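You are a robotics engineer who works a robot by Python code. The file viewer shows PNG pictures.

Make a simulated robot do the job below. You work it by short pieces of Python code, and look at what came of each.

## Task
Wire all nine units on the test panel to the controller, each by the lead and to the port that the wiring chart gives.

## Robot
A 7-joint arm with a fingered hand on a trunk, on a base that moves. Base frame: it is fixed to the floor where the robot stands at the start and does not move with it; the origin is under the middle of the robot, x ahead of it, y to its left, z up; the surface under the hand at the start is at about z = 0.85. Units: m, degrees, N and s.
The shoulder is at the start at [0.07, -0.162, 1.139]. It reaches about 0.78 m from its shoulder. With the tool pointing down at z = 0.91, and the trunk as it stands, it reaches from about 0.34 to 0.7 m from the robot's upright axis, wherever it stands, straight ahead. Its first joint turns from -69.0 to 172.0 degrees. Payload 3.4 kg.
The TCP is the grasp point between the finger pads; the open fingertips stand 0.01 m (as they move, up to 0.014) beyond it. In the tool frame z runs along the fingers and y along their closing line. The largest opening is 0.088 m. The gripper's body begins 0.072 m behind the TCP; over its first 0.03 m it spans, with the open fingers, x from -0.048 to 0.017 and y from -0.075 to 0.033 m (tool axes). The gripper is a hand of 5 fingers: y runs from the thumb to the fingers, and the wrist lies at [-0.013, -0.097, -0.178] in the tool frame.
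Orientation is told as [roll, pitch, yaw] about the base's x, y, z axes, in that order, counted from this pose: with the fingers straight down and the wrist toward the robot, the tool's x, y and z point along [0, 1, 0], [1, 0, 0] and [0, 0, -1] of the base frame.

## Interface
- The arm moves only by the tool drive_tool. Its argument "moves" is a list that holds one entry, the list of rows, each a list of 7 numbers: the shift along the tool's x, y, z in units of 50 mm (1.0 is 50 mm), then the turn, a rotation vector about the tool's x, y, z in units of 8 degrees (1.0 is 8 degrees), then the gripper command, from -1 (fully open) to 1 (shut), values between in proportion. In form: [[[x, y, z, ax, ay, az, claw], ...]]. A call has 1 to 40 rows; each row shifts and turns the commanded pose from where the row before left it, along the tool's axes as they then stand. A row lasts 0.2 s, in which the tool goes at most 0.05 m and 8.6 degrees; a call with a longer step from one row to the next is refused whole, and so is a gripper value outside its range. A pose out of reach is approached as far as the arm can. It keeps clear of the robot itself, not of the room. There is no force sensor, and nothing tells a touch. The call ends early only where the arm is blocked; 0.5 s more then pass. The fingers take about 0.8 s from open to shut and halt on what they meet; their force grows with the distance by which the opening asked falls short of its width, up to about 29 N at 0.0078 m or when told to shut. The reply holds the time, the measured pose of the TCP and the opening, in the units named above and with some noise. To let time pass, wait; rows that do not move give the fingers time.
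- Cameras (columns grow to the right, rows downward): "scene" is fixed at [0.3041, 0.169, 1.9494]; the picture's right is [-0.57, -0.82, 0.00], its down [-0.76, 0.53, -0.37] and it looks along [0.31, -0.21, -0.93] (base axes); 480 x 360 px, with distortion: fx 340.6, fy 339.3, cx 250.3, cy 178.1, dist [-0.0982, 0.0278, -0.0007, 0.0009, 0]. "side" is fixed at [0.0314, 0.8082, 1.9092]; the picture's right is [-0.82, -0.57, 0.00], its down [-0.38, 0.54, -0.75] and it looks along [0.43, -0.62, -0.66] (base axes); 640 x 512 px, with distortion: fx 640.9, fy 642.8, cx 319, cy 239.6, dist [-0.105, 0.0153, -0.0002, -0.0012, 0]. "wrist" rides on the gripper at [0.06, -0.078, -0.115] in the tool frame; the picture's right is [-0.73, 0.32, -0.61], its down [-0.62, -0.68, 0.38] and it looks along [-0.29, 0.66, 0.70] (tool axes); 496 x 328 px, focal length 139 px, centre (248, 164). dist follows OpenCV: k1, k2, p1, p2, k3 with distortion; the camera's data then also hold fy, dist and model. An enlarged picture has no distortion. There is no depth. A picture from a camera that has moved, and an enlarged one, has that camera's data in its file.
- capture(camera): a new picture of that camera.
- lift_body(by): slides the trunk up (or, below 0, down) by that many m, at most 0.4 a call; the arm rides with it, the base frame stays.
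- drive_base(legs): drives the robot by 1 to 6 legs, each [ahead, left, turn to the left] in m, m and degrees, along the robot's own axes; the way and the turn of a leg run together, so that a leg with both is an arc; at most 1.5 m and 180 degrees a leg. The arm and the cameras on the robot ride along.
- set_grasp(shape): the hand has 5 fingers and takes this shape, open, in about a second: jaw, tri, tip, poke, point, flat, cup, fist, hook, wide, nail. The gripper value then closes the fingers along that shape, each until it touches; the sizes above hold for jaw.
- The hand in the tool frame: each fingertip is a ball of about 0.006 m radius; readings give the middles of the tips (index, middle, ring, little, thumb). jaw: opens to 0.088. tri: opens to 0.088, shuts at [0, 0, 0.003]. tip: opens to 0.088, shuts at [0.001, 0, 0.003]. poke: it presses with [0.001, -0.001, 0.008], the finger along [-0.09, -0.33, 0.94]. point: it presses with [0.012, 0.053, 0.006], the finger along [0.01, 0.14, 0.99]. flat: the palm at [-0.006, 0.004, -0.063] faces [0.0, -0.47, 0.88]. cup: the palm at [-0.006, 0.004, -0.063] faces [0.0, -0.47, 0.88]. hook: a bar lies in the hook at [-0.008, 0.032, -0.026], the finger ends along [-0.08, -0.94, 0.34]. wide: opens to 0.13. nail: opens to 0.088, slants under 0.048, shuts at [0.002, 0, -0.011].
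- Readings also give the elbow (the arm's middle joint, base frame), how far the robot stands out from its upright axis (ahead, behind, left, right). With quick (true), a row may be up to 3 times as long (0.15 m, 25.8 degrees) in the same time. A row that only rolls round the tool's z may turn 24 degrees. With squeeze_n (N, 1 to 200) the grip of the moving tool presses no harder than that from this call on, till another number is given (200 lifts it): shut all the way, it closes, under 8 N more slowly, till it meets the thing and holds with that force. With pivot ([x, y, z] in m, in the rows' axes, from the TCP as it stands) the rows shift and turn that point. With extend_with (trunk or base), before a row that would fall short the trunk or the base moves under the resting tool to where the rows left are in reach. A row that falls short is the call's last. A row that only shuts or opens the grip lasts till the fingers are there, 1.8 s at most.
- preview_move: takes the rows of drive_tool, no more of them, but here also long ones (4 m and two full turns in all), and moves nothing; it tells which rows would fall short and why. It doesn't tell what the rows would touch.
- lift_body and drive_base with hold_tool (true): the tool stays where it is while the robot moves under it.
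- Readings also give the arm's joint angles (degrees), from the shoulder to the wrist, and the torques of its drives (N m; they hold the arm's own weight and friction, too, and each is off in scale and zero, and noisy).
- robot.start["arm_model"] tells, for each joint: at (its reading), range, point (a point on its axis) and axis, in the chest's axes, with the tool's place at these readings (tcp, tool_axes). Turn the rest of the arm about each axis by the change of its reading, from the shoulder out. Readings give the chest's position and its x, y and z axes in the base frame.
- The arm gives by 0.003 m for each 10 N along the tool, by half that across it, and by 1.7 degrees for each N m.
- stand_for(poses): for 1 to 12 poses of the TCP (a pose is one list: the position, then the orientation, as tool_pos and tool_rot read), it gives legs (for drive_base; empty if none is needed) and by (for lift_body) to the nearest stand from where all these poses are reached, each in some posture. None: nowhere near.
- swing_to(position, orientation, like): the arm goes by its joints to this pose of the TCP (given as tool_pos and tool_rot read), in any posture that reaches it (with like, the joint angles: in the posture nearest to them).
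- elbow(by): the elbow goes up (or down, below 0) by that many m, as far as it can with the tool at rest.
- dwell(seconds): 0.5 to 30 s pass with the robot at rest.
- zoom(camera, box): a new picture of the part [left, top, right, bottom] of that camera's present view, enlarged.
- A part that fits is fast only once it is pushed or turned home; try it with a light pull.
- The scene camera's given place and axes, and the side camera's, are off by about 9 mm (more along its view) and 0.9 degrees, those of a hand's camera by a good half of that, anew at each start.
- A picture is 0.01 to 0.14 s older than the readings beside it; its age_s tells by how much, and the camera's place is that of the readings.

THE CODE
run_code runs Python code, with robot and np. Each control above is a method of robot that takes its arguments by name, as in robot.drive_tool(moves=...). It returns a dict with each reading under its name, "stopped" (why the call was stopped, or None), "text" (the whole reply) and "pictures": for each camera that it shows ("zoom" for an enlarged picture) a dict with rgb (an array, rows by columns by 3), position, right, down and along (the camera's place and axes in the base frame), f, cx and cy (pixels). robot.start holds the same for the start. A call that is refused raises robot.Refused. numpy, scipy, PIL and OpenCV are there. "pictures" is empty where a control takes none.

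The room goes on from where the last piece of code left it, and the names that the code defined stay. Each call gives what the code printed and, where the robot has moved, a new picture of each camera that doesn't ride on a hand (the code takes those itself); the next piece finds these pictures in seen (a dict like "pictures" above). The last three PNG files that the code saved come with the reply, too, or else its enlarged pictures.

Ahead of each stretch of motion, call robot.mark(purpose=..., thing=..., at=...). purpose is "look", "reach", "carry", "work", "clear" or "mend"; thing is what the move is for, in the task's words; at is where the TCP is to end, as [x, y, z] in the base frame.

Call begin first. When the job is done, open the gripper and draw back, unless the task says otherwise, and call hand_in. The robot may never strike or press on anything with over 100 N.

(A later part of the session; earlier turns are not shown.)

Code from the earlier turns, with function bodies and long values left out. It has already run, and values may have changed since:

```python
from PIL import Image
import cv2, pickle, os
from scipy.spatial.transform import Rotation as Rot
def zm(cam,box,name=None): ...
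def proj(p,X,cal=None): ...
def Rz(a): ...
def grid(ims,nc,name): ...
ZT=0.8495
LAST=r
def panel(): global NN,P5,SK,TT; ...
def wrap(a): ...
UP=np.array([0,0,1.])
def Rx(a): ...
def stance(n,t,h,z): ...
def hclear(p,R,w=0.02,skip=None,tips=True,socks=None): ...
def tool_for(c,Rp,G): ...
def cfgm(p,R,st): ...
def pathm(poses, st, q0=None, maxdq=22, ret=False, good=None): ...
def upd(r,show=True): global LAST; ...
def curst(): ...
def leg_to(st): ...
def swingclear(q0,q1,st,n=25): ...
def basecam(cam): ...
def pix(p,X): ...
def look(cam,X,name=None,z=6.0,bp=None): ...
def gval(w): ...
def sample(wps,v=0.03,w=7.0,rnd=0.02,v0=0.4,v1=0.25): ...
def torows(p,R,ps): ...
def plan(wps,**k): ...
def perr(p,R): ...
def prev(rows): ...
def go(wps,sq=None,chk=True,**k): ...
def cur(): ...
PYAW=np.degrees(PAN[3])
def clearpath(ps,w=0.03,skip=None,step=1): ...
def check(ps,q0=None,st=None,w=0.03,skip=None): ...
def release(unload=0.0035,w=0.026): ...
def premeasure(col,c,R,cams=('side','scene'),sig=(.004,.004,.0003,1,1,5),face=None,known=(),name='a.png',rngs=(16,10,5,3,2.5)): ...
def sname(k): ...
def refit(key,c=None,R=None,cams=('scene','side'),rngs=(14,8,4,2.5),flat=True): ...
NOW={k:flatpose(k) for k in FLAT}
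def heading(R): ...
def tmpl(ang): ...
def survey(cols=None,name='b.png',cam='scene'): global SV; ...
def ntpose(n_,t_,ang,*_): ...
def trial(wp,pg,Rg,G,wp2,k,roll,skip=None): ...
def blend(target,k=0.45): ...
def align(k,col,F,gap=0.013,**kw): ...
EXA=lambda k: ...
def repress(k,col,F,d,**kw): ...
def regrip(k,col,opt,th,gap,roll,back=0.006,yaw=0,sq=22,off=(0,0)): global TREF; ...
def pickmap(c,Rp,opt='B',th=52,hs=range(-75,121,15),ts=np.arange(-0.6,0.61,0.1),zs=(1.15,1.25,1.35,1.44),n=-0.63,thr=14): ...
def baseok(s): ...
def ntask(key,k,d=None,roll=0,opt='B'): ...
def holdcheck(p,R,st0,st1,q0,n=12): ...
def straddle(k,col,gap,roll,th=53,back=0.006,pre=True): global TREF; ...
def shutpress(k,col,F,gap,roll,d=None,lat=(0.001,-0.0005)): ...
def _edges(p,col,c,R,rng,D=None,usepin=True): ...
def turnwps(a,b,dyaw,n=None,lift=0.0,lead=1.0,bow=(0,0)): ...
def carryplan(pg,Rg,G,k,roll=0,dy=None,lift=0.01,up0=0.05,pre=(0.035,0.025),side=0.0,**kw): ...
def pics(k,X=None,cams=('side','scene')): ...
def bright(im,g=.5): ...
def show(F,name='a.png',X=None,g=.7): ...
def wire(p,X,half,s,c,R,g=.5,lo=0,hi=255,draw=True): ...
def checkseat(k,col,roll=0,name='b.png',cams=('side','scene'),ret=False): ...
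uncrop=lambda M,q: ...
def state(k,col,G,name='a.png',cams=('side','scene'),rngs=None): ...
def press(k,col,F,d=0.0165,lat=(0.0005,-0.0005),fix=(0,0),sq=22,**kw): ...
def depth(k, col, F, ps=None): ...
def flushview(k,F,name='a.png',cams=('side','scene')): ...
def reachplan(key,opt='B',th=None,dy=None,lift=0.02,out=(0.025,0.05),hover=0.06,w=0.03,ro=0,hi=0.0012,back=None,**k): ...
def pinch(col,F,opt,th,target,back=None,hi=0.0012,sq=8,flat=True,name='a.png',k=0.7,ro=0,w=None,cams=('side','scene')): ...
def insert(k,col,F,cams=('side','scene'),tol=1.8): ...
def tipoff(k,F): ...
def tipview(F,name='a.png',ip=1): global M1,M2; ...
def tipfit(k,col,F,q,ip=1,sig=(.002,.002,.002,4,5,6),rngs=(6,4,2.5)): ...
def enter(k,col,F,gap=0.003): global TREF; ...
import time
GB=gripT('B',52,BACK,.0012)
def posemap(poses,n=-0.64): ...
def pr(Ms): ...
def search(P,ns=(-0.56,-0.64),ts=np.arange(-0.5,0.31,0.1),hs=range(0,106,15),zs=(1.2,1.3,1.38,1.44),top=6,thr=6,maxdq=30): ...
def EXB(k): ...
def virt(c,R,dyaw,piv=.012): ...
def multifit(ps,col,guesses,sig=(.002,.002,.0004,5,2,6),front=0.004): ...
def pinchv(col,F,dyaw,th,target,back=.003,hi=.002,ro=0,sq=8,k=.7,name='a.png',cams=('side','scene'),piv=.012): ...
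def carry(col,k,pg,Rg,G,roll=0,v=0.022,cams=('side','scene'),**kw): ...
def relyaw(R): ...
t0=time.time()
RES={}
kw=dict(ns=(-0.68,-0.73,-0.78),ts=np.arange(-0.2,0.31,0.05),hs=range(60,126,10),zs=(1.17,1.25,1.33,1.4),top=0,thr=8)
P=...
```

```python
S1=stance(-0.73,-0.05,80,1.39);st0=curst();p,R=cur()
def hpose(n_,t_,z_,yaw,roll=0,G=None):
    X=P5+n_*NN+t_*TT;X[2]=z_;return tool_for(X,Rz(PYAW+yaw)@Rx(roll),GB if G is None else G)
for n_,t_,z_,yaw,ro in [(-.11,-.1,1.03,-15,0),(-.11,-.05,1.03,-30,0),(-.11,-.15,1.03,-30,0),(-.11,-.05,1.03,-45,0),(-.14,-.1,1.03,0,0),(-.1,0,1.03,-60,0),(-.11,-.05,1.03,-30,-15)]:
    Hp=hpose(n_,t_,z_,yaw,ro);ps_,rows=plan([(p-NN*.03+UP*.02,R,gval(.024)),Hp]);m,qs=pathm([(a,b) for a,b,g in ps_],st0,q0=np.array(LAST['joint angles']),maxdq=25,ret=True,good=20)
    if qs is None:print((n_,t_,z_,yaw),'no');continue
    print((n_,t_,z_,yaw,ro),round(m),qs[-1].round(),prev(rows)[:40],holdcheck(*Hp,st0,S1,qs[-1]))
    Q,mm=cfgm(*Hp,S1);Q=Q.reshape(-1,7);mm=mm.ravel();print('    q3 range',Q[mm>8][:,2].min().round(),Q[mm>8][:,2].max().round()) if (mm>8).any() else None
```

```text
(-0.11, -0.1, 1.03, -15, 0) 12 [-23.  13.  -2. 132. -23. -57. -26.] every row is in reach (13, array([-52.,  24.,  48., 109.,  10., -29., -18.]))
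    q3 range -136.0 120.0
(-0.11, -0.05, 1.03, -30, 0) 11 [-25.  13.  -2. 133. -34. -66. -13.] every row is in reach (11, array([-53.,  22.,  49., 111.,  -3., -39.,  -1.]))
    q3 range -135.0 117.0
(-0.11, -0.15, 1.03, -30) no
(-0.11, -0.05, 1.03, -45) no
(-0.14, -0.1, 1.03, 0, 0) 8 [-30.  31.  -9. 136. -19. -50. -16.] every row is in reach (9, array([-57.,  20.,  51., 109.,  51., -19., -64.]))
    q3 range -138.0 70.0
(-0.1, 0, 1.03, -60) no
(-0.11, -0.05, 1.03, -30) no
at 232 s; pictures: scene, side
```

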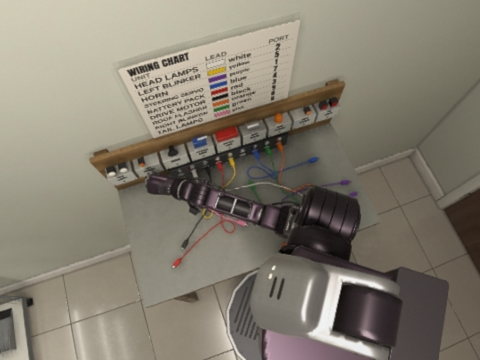

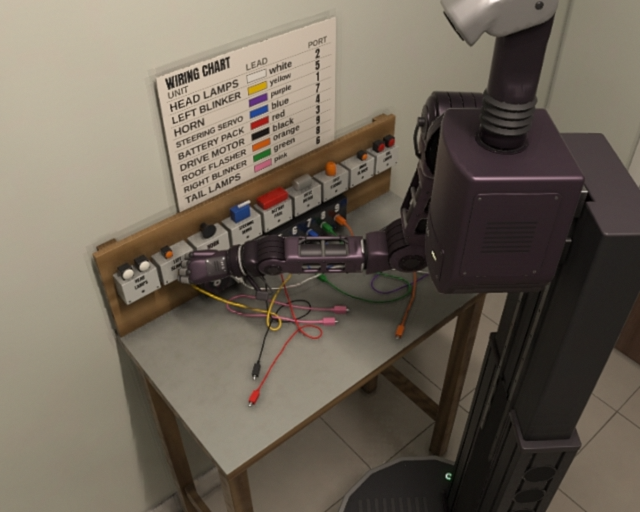

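```python
Hp=hpose(-.11,-.2,1.06,-8,8);ps_,rows=plan([(p-NN*.03+UP*.03,R,gval(.024)),(*Hp,gval(.03))]);qs=check(ps_,skip='U2');print(prev(rows));hc=holdcheck(*Hp,st0,S1,qs[-1]);print(hc)
if hc[0]>12:
    release(0.0,0.024)
    if go([(p-NN*.03+UP*.03,R,gval(.024)),(*Hp,gval(.03))]):
        robot.mark(purpose='reach',thing='plug of the pink lead',at=[float(a) for a in tool_for(*NOW[('pink',0)],GB)[0]])
        r=upd(robot.drive_base(legs=[leg_to(S1)],hold_tool=True));print(r['stopped'],curst(),S1)
```

```text
rows 7 clear 0.0211 sphere 5 row 0 margin 18 [ -8.  17. -14. 126. -24. -58. -20.]
every row is in reach
(17, array([-47.,  33.,  42., 111.,   5., -29.,  -9.]))
t 236.3 stop None pos [0.6895, 0.1665, 1.0609] rot [-51.7, -8.2, 66.7] w 0.0281 q [-9.9, 9.8, -9.9, 125.7, -22.8, -54.8, -26.9] base [0.203, 0.0658, 36.0] chest z 1.3895
err n,t,z mm [-0.8  -0.66 -3.89] rot [ 0.3   0.25 -0.18]
t 240.9 stop None pos [0.6925, 0.1568, 1.0595] rot [-52.1, -8.4, 66.1] w 0.0281 q [-44.6, 30.4, 42.6, 111.3, 7.0, -29.4, -12.9] base [0.0581, 0.1786, 64.0] chest z 1.3893
None [0.0603, 0.1775, np.float64(64.23440868561828), 1.3893] [np.float64(0.05764808500350932), np.float64(0.17938527673416893), np.float64(64.86258700129531), 1.39]
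at 241 s; pictures: scene, side
```

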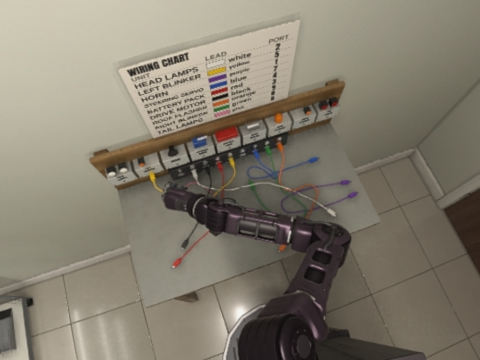

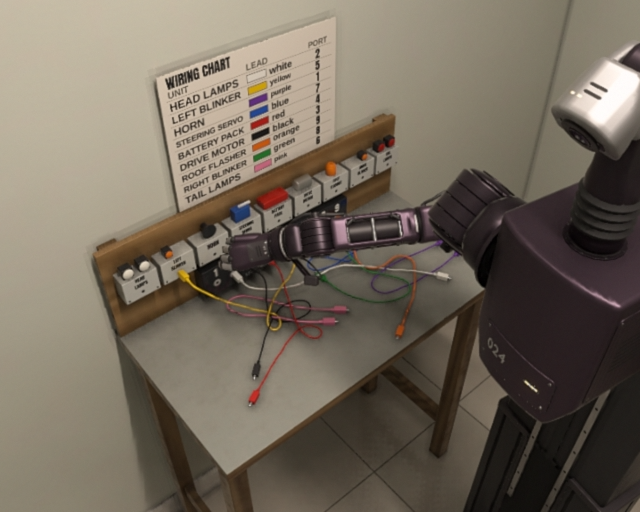

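```python
ims=[]
for k,col,ro,cams in [('U2','yellow',17,('side','scene')),('P2','white',-4,('side','scene')),('P3','black',0,('scene',)),('P4','red',4,('scene',)),('P5','yellow',-2,('scene',)),('P7','blue',0,('scene',)),('P8','green',0,('scene',)),('P9','orange',0,('scene',))]:
    Fs=checkseat(k,col,ro,name=None,cams=cams);ims+=[cv2.resize(Fs['ims'][0 if len(cams)>1 else 2],(450,450))]
grid(ims,4,'a.png')
S=survey(['white','purple','blue','green','orange'],'b.png','scene')
```

```text
U2 yellow front [-0.31  0.02  0.12] rpy [15.7 -1.1  0.7] [99, 67]
P2 white front [-0.72 -0.18  0.23] rpy [-5.4 -1.3  0.4] [100, 69]
P3 black front [-0.39 -0.13 -0.  ] rpy [2.7 0.1 1.4] [54]
P4 red front [-0.33  0.2   0.01] rpy [0.1 0.2 0.2] [67]
P5 yellow front [-0.08  0.02  0.02] rpy [-2.6  0.  -0.1] [67]
P7 blue front [-0.38  0.26  0.04] rpy [-6.1  0.1 -0.4] [67]
P8 green front [-0.43  0.05 -0.02] rpy [-2.1  0.1 -0.4] [65]
P9 orange front [-0.25 -0.09 -0.05] rpy [16.1 -0.1 -0.6] [63]
white [(np.float64(-0.281), np.float64(0.259), -144, 0.96)]
purple [(np.float64(-0.25), np.float64(0.355), -84, 1.0), (np.float64(-0.199), np.float64(0.35), -102, 0.99)]
blue [(np.float64(-0.082), np.float64(0.281), -90, 0.97), (np.float64(-0.013), np.float64(0.096), 6, 0.65)]
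green [(np.float64(-0.097), np.float64(0.04), 6, 0.83), (np.float64(-0.013), np.float64(0.141), 0, 0.75)]
orange [(np.float64(-0.336), np.float64(0.059), 108, 0.84), (np.float64(-0.013), np.float64(0.186), -6, 0.77)]
at 241 s; pictures: a.png, b.png
```

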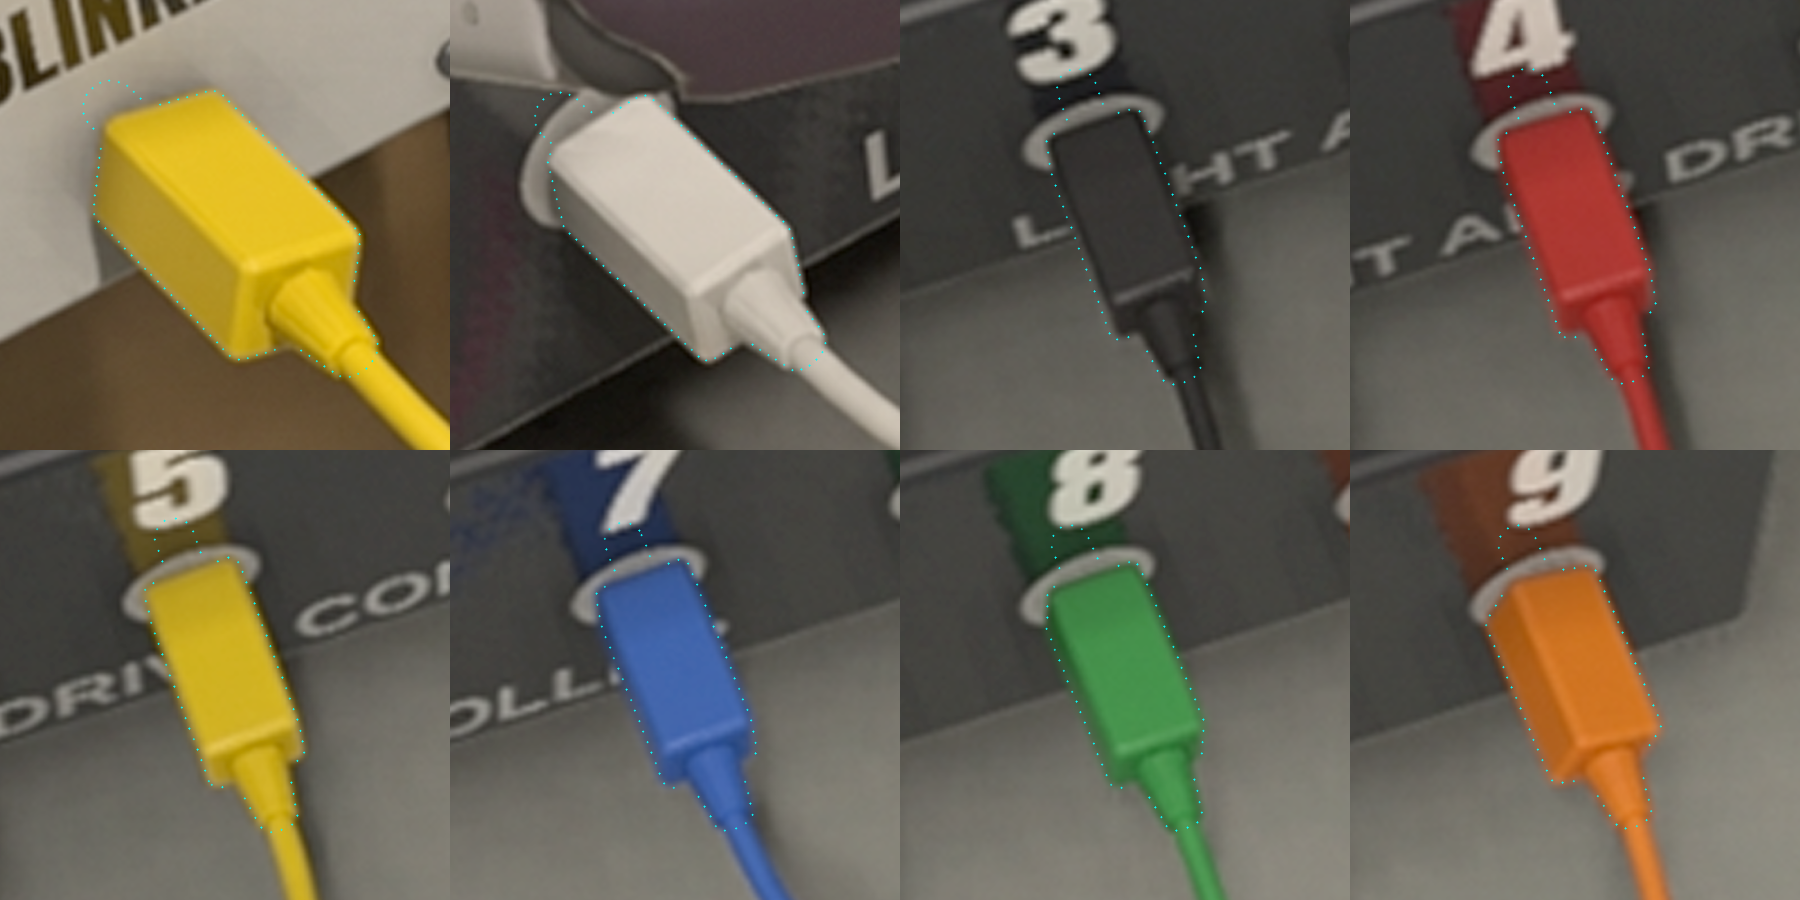

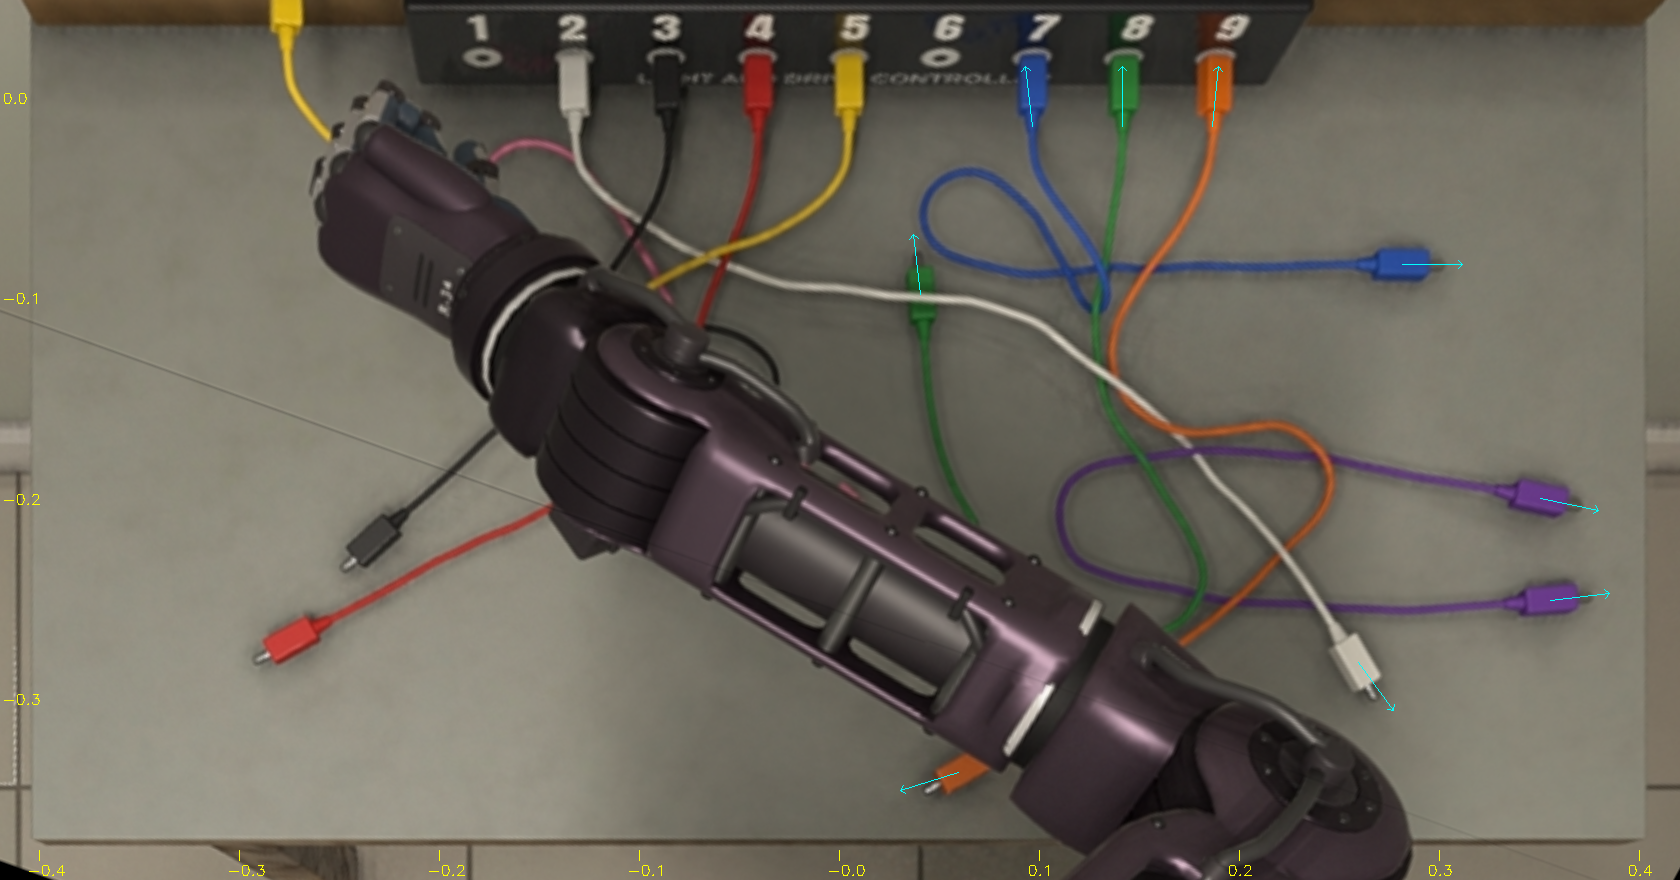

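```python
NOW[('white','f')]=ntpose(*S['white'][0]);NOW[('purple',1)]=ntpose(*S['purple'][0]);NOW[('purple',0)]=ntpose(*S['purple'][1])
X=ntpose(-0.205,0.2,0)[0];a=look('side',X,z=6);b=look('scene',X,z=6)
A=cv2.resize(a['rgb'],(1000,800),interpolation=cv2.INTER_CUBIC);B=cv2.resize(b['rgb'][:,60:420],(800,800),interpolation=cv2.INTER_CUBIC);Image.fromarray(bright(np.hstack([A,B]),.65)).save('a.png')
st=curst();st[3]=1.33;key=('pink',0);pg,Rg=tool_for(*NOW[key],GB);q0=np.array(LAST['joint angles'])
Q,m=cfgm(pg+UP*.07,Rg,st);Q=Q.reshape(-1,7);m=m.ravel()
for i in np.nonzero(m>12)[0][::2]:
    o=swingclear(q0,Q[i],st);print(Q[i].round(),round(m[i]),'min clear',o[:,:2].min(0).round(3),'n',o[:,2].min().round(2),o[:,2].max().round(2),'t',o[:,3].min().round(2),o[:,3].max().round(2),'z',o[:,4].min().round(2),o[:,4].max().round(2))
p,R=cur();A_=(p-UP*.06,R);B_=(pg+UP*.07,Rg);wp=turnwps(A_,B_,wrap(heading(Rg)-heading(R)),lift=0.01,bow=(0,0))
ps_=sample([(*A_,0)]+wp+[(pg,Rg)]);m,qs=pathm([(a,b) for a,b,g in ps_],st,q0=q0,maxdq=25,ret=True,good=20);print(m,len(ps_),clearpath(ps_))
if qs is not None:print(qs[::2].round().astype(int))
```

```text
[ 38.  13. 102.  81. -99. -67.  17.] 14 min clear [0.012 0.145] n -0.2 0.0 t -0.2 0.06 z 0.93 1.11
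[  43.   14.  107.   81. -106.  -62.   18.] 19 min clear [0.009 0.146] n -0.2 0.01 t -0.2 0.07 z 0.93 1.13
[  47.   16.  113.   81. -113.  -56.   20.] 25 min clear [0.006 0.148] n -0.2 0.01 t -0.2 0.09 z 0.93 1.15
[  52.   18.  118.   81. -120.  -51.   23.] 29 min clear [0.003 0.151] n -0.2 0.02 t -0.2 0.1 z 0.93 1.17
[  56.   20.  123.   81. -129.  -47.   28.] 24 min clear [0.002 0.154] n -0.2 0.02 t -0.2 0.12 z 0.93 1.19
[  60.   23.  128.   81. -138.  -43.   33.] 19 min clear [0.001 0.157] n -0.2 0.02 t -0.2 0.13 z 0.93 1.22
[  64.   26.  132.   81. -149.  -39.   40.] 15 min clear [0.002 0.16 ] n -0.2 0.02 t -0.2 0.15 z 0.93 1.24
[  49.   17.  115.   81.   64.   54. -158.] 14 min clear [0.028 0.149] n -0.2 0.01 t -0.22 0.1 z 0.93 1.27
[  54.   19.  120.   81.   56.   49. -155.] 17 min clear [0.024 0.152] n -0.2 0.01 t -0.22 0.11 z 0.93 1.28
[  58.   22.  125.   81.   47.   45. -150.] 22 min clear [0.02  0.155] n -0.2 0.01 t -0.22 0.12 z 0.93 1.29
[  62.   25.  130.   81.   36.   41. -144.] 17 min clear [0.016 0.159] n -0.2 0.02 t -0.22 0.13 z 0.93 1.3
[  66.   28.  135.   81.   25.   38. -136.] 12 min clear [0.014 0.162] n -0.2 0.02 t -0.21 0.15 z 0.93 1.31
-99 22 (np.float64(0.0009220473404498771), np.int64(0), 21)
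at 241 s; pictures: a.png
```

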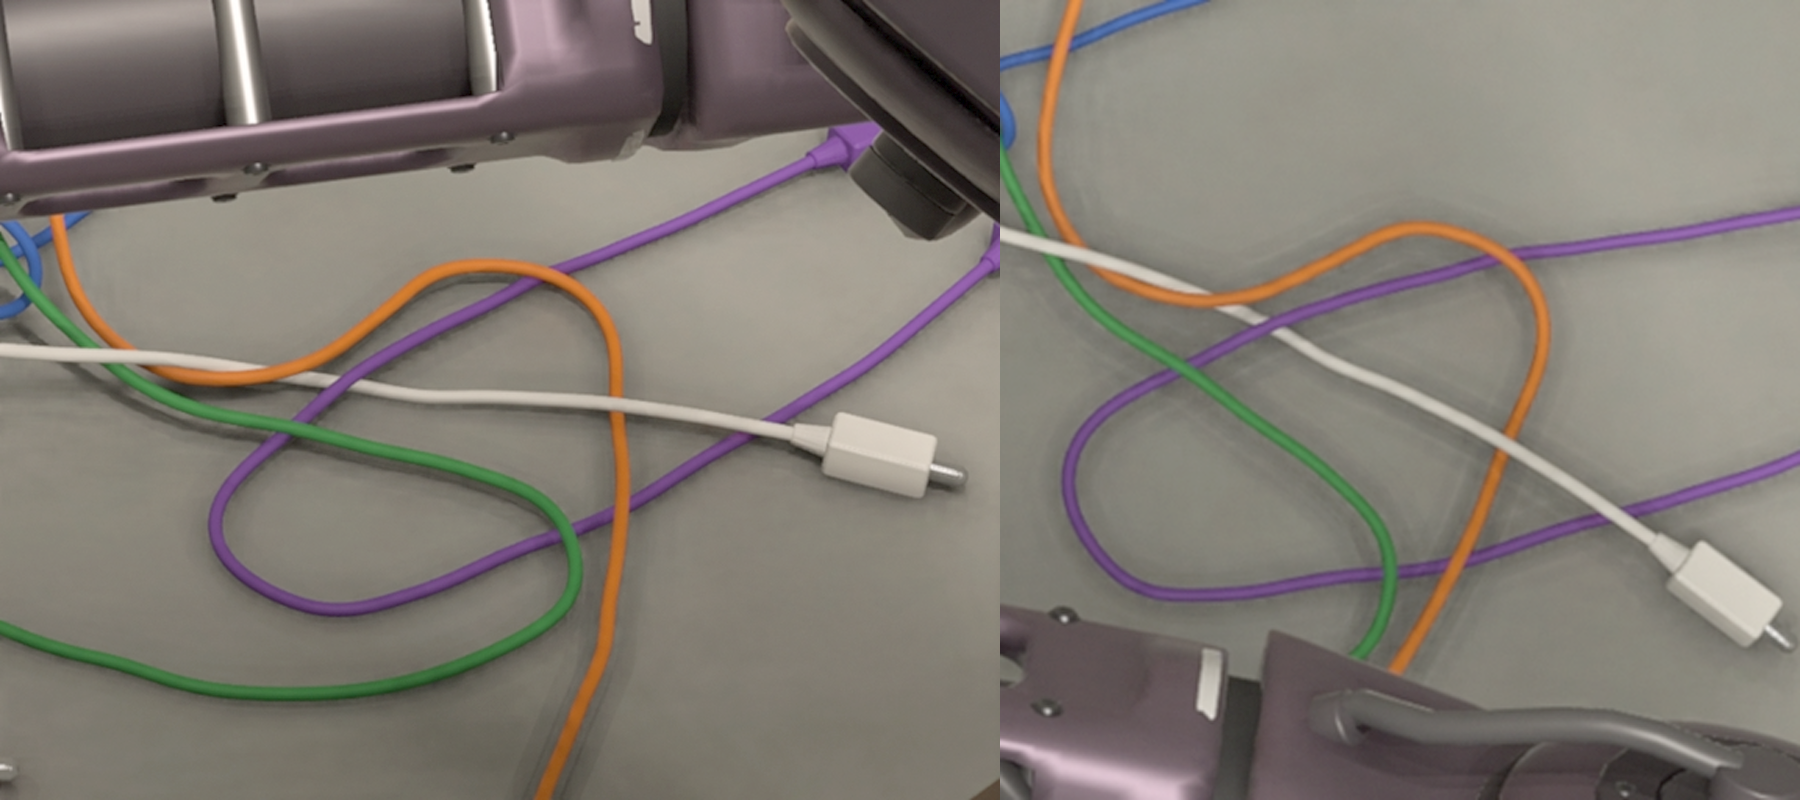

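```python
ims=[]
for key in [('white','f'),('purple',0),('purple',1),('blue','f')]:ims+=refit(key,*NOW[key],cams=('scene','side') if key[0]=='white' else ('scene',))
grid(ims,5,'a.png')
NOW[('purple','e')]=ntpose(-0.245,0.285,-105)
TASKS={'W-U1':ntask(('white','f'),'U1',None,0),'Pu0-P1':ntask(('purple',0),'P1',None,0),'Pu1-U3':ntask(('purple','e'),'U3',None,0),'Bl-U4':ntask(('blue','f'),'U4',None,0),'G-U8':ntask(('green','f'),'U8',None,0),'Pk-P6':ntask(('pink',0),'P6',None,-10),
 'Wx':[tool_for(*ntpose(-0.28,0.26,-144),GB),tool_for(*ntpose(-0.245,0.23,-144),GB),tool_for(*ntpose(-0.21,0.205,-144),GB)]}
st=curst()
for k,P in TASKS.items():print('%-8s'%k,[round(pathm(P,[*st[:3],z],maxdq=30)) for z in (1.15,1.2,1.25,1.3,1.35,1.39)])
t0=time.time();out=[]
for n in (-0.64,-0.72):
  for t in (-0.25,-0.15,-0.05,0.05):
    for h in (20,35,50,65,80):
      for z in (1.2,1.28,1.36):
        s=stance(n,t,h,z);m=[pathm(TASKS[k],s,maxdq=30) for k in ('W-U1','Pu0-P1','Pu1-U3','Bl-U4','G-U8')];out.append((round(min(m[:4])),n,t,h,z,[round(a) for a in m]))
out.sort(reverse=True);print(*out[:14],sep='\n');print(time.time()-t0)
```

```text
('white', 'f') n,t,z [-0.2812  0.2576  0.8593] rpy [   0.4    1.8 -164.8] rel yaw -150 moved 1.5 [95, 138]
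('purple', 0) n,t,z [-0.199   0.3499  0.8586] rpy [   0.7    0.4 -116.7] rel yaw -102 moved 0.1 [78]
('purple', 1) n,t,z [-0.2498  0.3548  0.8586] rpy [   1.4    0.3 -100.6] rel yaw -85 moved 0.3 [77]
('blue', 'f') n,t,z [-0.0819  0.2809  0.8586] rpy [   0.5    0.4 -106.1] rel yaw -91 moved 0.2 [76]
W-U1     [10, 14, 15, 18, 18, 13]
Pu0-P1   [11, 18, 16, 20, 26, -99]
Pu1-U3   [9, 11, 9, 10, 13, 17]
Bl-U4    [15, 22, 27, 32, -99, -99]
G-U8     [-99, -99, -99, -99, -99, -99]
Pk-P6    [18, 12, 21, 26, 21, 6]
Wx       [38, 35, 20, 31, 22, -99]
(12, -0.72, 0.05, 80, 1.36, [12, 23, 16, 33, -99])
(12, -0.72, 0.05, 80, 1.28, [14, 20, 12, 27, 12])
(11, -0.72, -0.25, 50, 1.2, [11, 31, 25, 25, -99])
(10, -0.72, -0.05, 80, 1.2, [13, 13, 10, 22, -99])
(10, -0.72, -0.15, 65, 1.2, [10, 26, 17, 23, -99])
(8, -0.72, 0.05, 80, 1.2, [17, 10, 8, 23, 8])
(8, -0.72, -0.05, 65, 1.28, [8, 29, 8, 31, -99])
(8, -0.72, -0.15, 65, 1.28, [8, 31, 20, 28, -99])
(8, -0.72, -0.25, 35, 1.2, [8, 36, 23, 37, -99])
(7, -0.72, -0.15, 50, 1.2, [7, 26, 12, 31, -99])
(6, -0.72, -0.05, 80, 1.28, [17, 16, 6, 29, -99])
(5, -0.72, -0.05, 65, 1.36, [5, 32, 18, 23, -99])
(5, -0.72, -0.05, 65, 1.2, [8, 15, 5, 26, 11])
(4, -0.72, 0.05, 65, 1.2, [4, 10, 8, 21, 24])
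10.806128740310669
at 241 s; pictures: a.png
```

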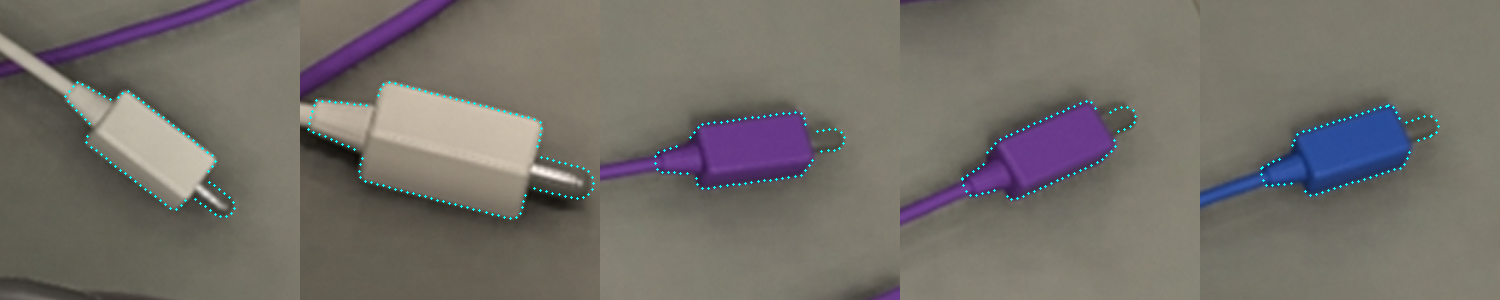

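```python
st=curst();st[3]=1.325;key=('white','f');pg,Rg=tool_for(*NOW[key],GB);p,R=cur();A_=(p-UP*.065,R);q0=np.array(LAST['joint angles'])
out=[]
for lead in (0.6,1,1.5,2.2):
  for bow in (-0.04,0,0.04):
    for lift in (0,0.04):
        B_=(pg+UP*.07,Rg);wp=turnwps(A_,B_,wrap(heading(Rg)-heading(R)),lift=lift,bow=(bow,0),lead=lead)
        ps_=sample([(*A_,0)]+wp+[(pg,Rg)]);m,qs=pathm([(a,b) for a,b,g in ps_],st,q0=q0,maxdq=25,ret=True,good=20)
        print(lead,bow,lift,round(m),len(ps_),np.round(clearpath(ps_[:-3]),3),None if qs is None else qs[-1].round())
Q,m=cfgm(pg+UP*.07,Rg,st);Q=Q.reshape(-1,7);m=m.ravel()
for i in np.nonzero(m>12)[0][::3]:
    o=swingclear(q0,Q[i],st);print(Q[i].round(),round(m[i]),'min clear',o[:,:2].min(0).round(3),'n',o[:,2].min().round(2),o[:,2].max().round(2),'t',o[:,3].min().round(2),o[:,3].max().round(2),'z',o[:,4].min().round(2),o[:,4].max().round(2))
```

```text
0.6 -0.04 0 -99 25 [ 0.054  0.    21.   ] None
0.6 -0.04 0.04 -99 26 [ 0.052  0.    22.   ] None
0.6 0 0 -99 26 [ 0.052  0.    22.   ] None
0.6 0 0.04 -99 26 [ 0.053  0.    22.   ] None
0.6 0.04 0 10 26 [ 0.054  0.    22.   ] [  1.  25. 124.  59. -77. -64.  22.]
0.6 0.04 0.04 11 27 [ 0.051  0.    23.   ] [  3.  26. 127.  59. -80. -62.  22.]
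1 -0.04 0 -99 25 [ 0.051  0.    21.   ] None
1 -0.04 0.04 -99 25 [ 0.051  0.    21.   ] None
1 0 0 -99 25 [ 0.051  0.    21.   ] None
1 0 0.04 -99 25 [ 0.051  0.    21.   ] None
1 0.04 0 2 25 [ 0.051  0.    21.   ] [ -4.  22. 116.  59. -68. -71.  25.]
1 0.04 0.04 2 25 [ 0.052  0.    21.   ] [ -4.  22. 116.  59. -68. -71.  25.]
1.5 -0.04 0 -99 26 [ 0.051  0.    22.   ] None
1.5 -0.04 0.04 -99 26 [ 0.051  0.    22.   ] None
1.5 0 0 -99 25 [ 0.053  0.    21.   ] None
1.5 0 0.04 -99 25 [ 0.053  0.    21.   ] None
1.5 0.04 0 -99 25 [ 0.052  0.    21.   ] None
1.5 0.04 0.04 -99 25 [ 0.052  0.    21.   ] None
2.2 -0.04 0 -99 28 [ 0.052  0.    24.   ] None
2.2 -0.04 0.04 -99 28 [ 0.052  0.    24.   ] None
2.2 0 0 -99 27 [ 0.053  0.    23.   ] None
2.2 0 0.04 -99 27 [ 0.053  0.    23.   ] None
2.2 0.04 0 -99 27 [ 0.052  0.    23.   ] None
2.2 0.04 0.04 -99 27 [ 0.052  0.    23.   ] None
[  7.  26. 124.  77. -75. -68.   5.] 13 min clear [-0.     0.142] n -0.27 0.02 t -0.2 0.27 z 0.93 1.15
[ 13.  30. 131.  77. -83. -60.   4.] 16 min clear [-0.007  0.148] n -0.27 0.02 t -0.2 0.28 z 0.93 1.18
[-47.  86. -66.  77. 107. -40.  97.] 19 min clear [-0.045  0.166] n -0.38 -0.11 t -0.23 0.26 z 0.77 1.0
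[133.  94. 114.  77. 107. -40.  97.] 33 min clear [0.041 0.194] n -0.27 -0.01 t -0.3 0.39 z 0.93 1.62
at 241 s; pictures: none, as the robot has not moved
```

```python
robot.mark(purpose='reach',thing='free plug of the white lead',at=[float(a) for a in pg])
r=upd(robot.lift_body(by=-0.065))
def viapath(A_,B_,dy,x,n=None):
    # smooth turn from A_ to B_, bent by x=(n,t,z offsets, pitch, roll, yaw lead) at mid-way and (n,t) skew
    Rr=(Rz(dy)@A_[1]).T@B_[1];w=Rot.from_matrix(Rr).as_rotvec();n=n or max(6,int(abs(dy)/15)+1);out=[]
    for s in np.linspace(0,1,n+1)[1:]:
        b=4*s*(1-s);k=b*(1-2*s)*2.6
        P_=A_[0]+(B_[0]-A_[0])*s+(NN*x[0]+TT*x[1]+UP*x[2])*b+(NN*x[6]+TT*x[7])*k
        R_=Rz(dy*s+x[5]*b)@A_[1]@Rot.from_rotvec(w*s).as_matrix()@Rot.from_rotvec(np.radians([x[4]*b,x[3]*b,0])).as_matrix()
        out.append((P_,R_))
    return out
def optpath(A_,B_,dy,pre=(),post=(),q0=None,st=None,N=120,good=22,clear=0.03,zmin=0.0,seed=0,w=.03,sc=(.06,.06,.03,15,15,0,.015,.015),extra=None):
    rng=np.random.default_rng(seed);st=st or curst();sc=np.array(sc,float);res=[]
    def ev(x):
        mid=viapath(A_,B_,dy,x);wp=list(pre)+[A_]+mid+list(post);ps=sample([(*wp[0][:2],0)]+[a[:2] for a in wp[1:]],v=.04,w=10)
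        m=pathm([(a,b) for a,b,g in ps],st,q0=q0,maxdq=28);cl=min(hclear(a,b,w)[0] for a,b in mid[:-1])
        L=sum(np.linalg.norm(a[0]-b[0]) for a,b in zip([A_]+mid,mid));zz=min(a[0][2] for a in mid)
        return (min(m,good) if m>0 else -20)-25*L-.04*np.abs(x[3:5]).sum()-800*max(0,clear-cl)-500*max(0,zmin-zz)-(extra(mid) if extra else 0),m,cl,L
    best=(ev(np.zeros(8)),np.zeros(8));res.append(best)
    for i in range(N):
        x=(best[1]+rng.normal(size=8)*sc*(.5 if i%2 else .2)) if best[0][1]>0 and i>10 else rng.normal(size=8)*sc
        e=ev(x);res.append((e,x))
        if e[0]>best[0][0]:best=(e,x)
    res.sort(key=lambda a:-a[0][0]);print('best',np.round(best[0],3),best[1].round(3));return [x for e,x in res if e[1]>5]
p,R=cur();q0=np.array(LAST['joint angles']);A_=(p,R);B_=(pg+UP*.06,Rg);dy=wrap(heading(Rg)-heading(R));t0=time.time()
xs=optpath(A_,B_,dy,post=[(pg,Rg)],q0=q0,zmin=.92);print(time.time()-t0)
for x in xs[:6]:
    wp=viapath(A_,B_,dy,x)+[(pg+UP*.02,Rg)];ps_,rows=plan(wp);print(x.round(2),len(rows),prev(rows)[:150])
```

```text
t 242.3 stop None pos [0.6925, 0.158, 0.9941] rot [-52.1, -8.3, 66.1] w 0.0281 q [-44.5, 30.4, 42.6, 111.2, 7.0, -29.4, -13.1] base [0.0582, 0.1786, 64.0] chest z 1.3244
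best [ 4.977 17.795  0.061  0.51 ] [ 0.047  0.077 -0.021  0.884 -0.894  0.    -0.009  0.02 ]
5.886042594909668
[ 0.05  0.08 -0.02  0.88 -0.89  0.   -0.01  0.02] 25 every row is in reach
[ 0.06  0.07 -0.02 -0.35 -0.02  0.   -0.01  0.02] 25 every row is in reach
[ 0.05  0.08 -0.02 -2.14  1.78  0.   -0.02  0.03] 25 every row is in reach
[ 0.05  0.07 -0.02 -2.14 -2.09  0.   -0.01  0.02] 25 every row is in reach
[ 0.06  0.08 -0.02 -2.26 -0.36  0.   -0.01  0.02] 25 every row is in reach
[ 0.06  0.06 -0.03  3.84  0.86  0.   -0.01  0.02] 25 every row is in reach
at 242 s; pictures: scene, side
```

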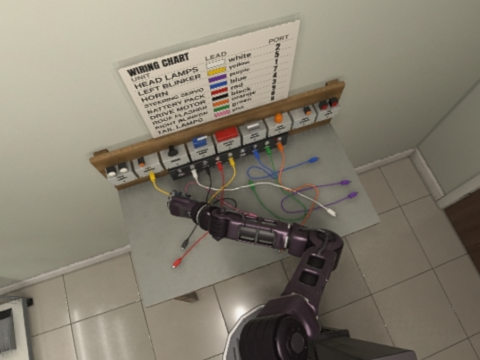

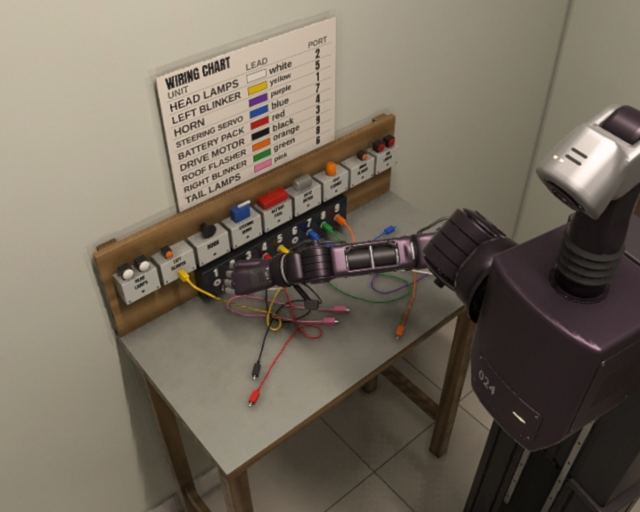

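```python
wp=viapath(A_,B_,dy,xs[0])+[(pg+UP*.02,Rg)];ps_,rows=plan(wp)
L_=tool_for(*ntpose(-0.2085,0.2155,-135),GB);E_=tool_for(*ntpose(-0.24,0.247,-135),GB)
ps2=sample([(pg,Rg,1),(pg+UP*.035,Rg),(L_[0]+UP*.03,L_[1]),L_,E_],v=.02);t=prev(torows(*cur(),ps_[1::2]+[ps_[-1]]+ps2));print(t)
if t.startswith('every') and go(wp):
    F=premeasure('white',*NOW[key]);perr(*wp[-1][:2])
```

```text
every row is in reach
t 248.6 stop None pos [0.4174, -0.2338, 0.8827] rot [-51.8, 0.1, -75.1] w 0.0281 q [0.5, 22.9, 120.3, 65.9, -71.6, -68.9, 17.9] base [0.0581, 0.1786, 64.0] chest z 1.3243
err n,t,z mm [-0.05 -0.36  0.03] rot [ 0.18 -0.14 -0.38]
cam shift [-0.03 -0.98  0.43] sd [0.32 0.31 0.68] face [(0, None)]
plug [('wrist', 142, 0.28), ('side', 13, 1.96), ('scene', 63, 0.17)] sd [0.14 0.14 0.27 0.59 0.32 0.4 ]
plug moved mm [ 0.1 -0.1  0.1] turned [0.3 1.5 0.8]
err n,t,z mm [-0.01  0.71  0.75] rot [ 0.2  -0.09 -0.42]
at 249 s; pictures: scene, side, a.png
```

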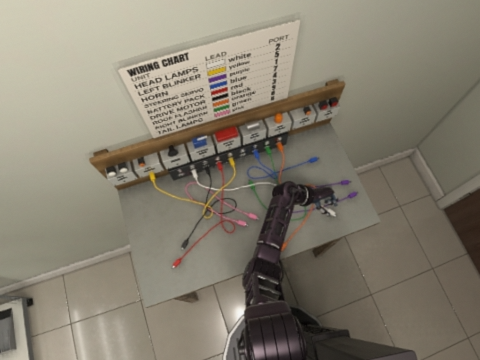

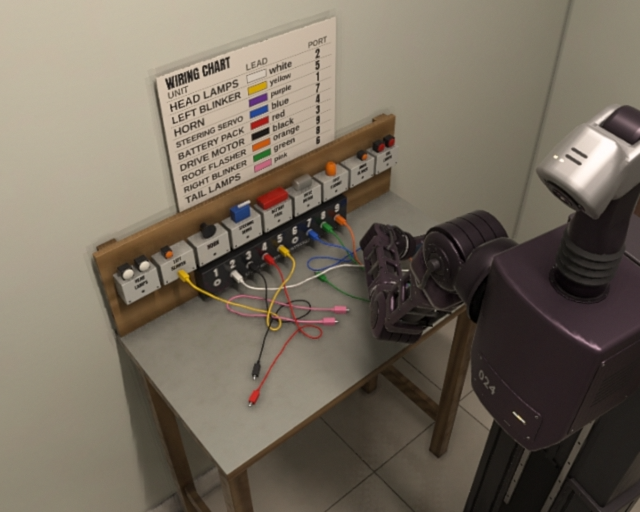

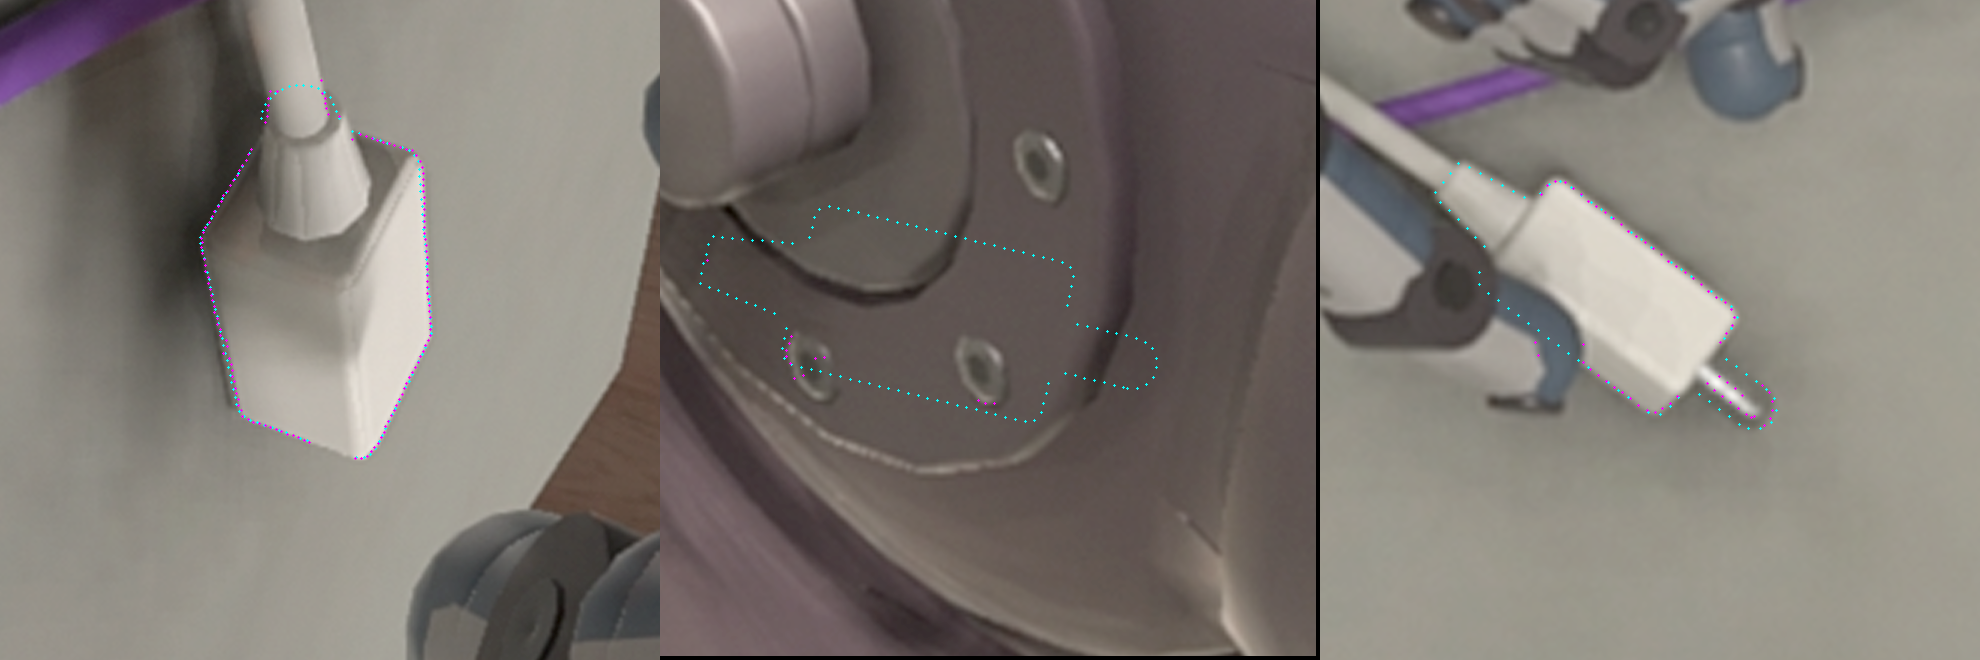

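```python
pg,Rg,G,ok=pinch('white',F,'B',52,wp[-1],hi=.002,cams=('scene',),name='b.png');print(ok)
def scenemap(name='a.png',box=None,marks=(),z=4.5):
    # enlarged scene view laid flat on the table: box=(n0,n1,t0,t1)
    n0,n1,t0,t1=box;bp=basecam('scene');U=np.array([pix(bp,ntpose(a,b,0)[0])[0] for a in(n0,n1) for b in(t0,t1)]);lo=np.maximum(U.min(0)-3,0);hi=np.minimum(U.max(0)+3,[480,360])
    w=max(hi[0]-lo[0],(hi[1]-lo[1])*4/3);c=(lo+hi)/2;c=np.clip(c,[w/2,w*3/8],[480-w/2,360-w*3/8]);p=zm('scene',[c[0]-w/2,c[1]-w*3/8,c[0]+w/2,c[1]+w*3/8])
    res=max(n1-n0,(t1-t0)/1.6)/900;N_,T_=np.meshgrid(np.arange(n1,n0,-res),np.arange(t0,t1,res),indexing='ij');X=P5+N_[...,None]*NN+T_[...,None]*TT;X[...,2]=ZT+.003
    u=proj(p,X.reshape(-1,3)).reshape(*N_.shape,2).astype(np.float32);im=bright(cv2.remap(p['rgb'],u[...,0],u[...,1],cv2.INTER_CUBIC),.75)
    for a in np.arange(np.ceil(n0*20)/20,n1,.05):cv2.putText(im,'%.2f'%a,(2,int((n1-a)/res)+4),0,.45,(255,255,0))
    for a in np.arange(np.ceil(t0*20)/20,t1,.05):cv2.putText(im,'|%.2f'%a,(int((a-t0)/res)-2,im.shape[0]-5),0,.45,(255,255,0))
    for a,b in marks:cv2.drawMarker(im,(int((b-t0)/res),int((n1-a)/res)),(0,255,255),cv2.MARKER_CROSS,11,1)
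    Image.fromarray(im).save(name)
if ok:
    L_=tool_for(*ntpose(-0.2085,0.2155,-138),G)
    robot.mark(purpose='carry',thing='free plug of the white lead, back over the orange lead to unwind it',at=[float(a) for a in L_[0]])
    go([(pg+UP*.022,Rg),(L_[0]+UP*.016,L_[1])],v=.015)
    scenemap('a.png',(-0.37,-0.1,0.02,0.40),marks=[(-0.2175,0.2245)])
    w=robot.capture(camera='wrist')['pictures']['wrist'];Image.fromarray(bright(cv2.resize(w['rgb'],None,fx=3,fy=3,interpolation=cv2.INTER_CUBIC),.7)).save('c.png')
```

```text
t 251.7 stop None pos [0.4182, -0.2317, 0.8636] rot [-52.3, 0.1, -73.7] w 0.0096 q [-0.6, 22.5, 119.5, 61.3, -72.2, -66.9, 21.9] base [0.0581, 0.1786, 64.0] chest z 1.3243
tips [0.0004, 0.0105, 0.0029] [0.0, -0.0088, 0.002]
in hand vs plan mm [-0.3  2.5 -0.6] turned [0.1 2.1 0.1] [93, 78]
True
t 253.8 stop None pos [0.4963, -0.2064, 0.8784] rot [-54.1, -0.1, -63.4] w 0.0096 q [3.6, 25.9, 109.9, 58.6, -75.2, -67.0, 20.5] base [0.0581, 0.1786, 64.0] chest z 1.3243
err n,t,z mm [-1.33 -1.98 -0.07] rot [-0.09 -0.04 -0.2 ]
at 254 s; pictures: scene, side, b.png, a.png, c.png
```

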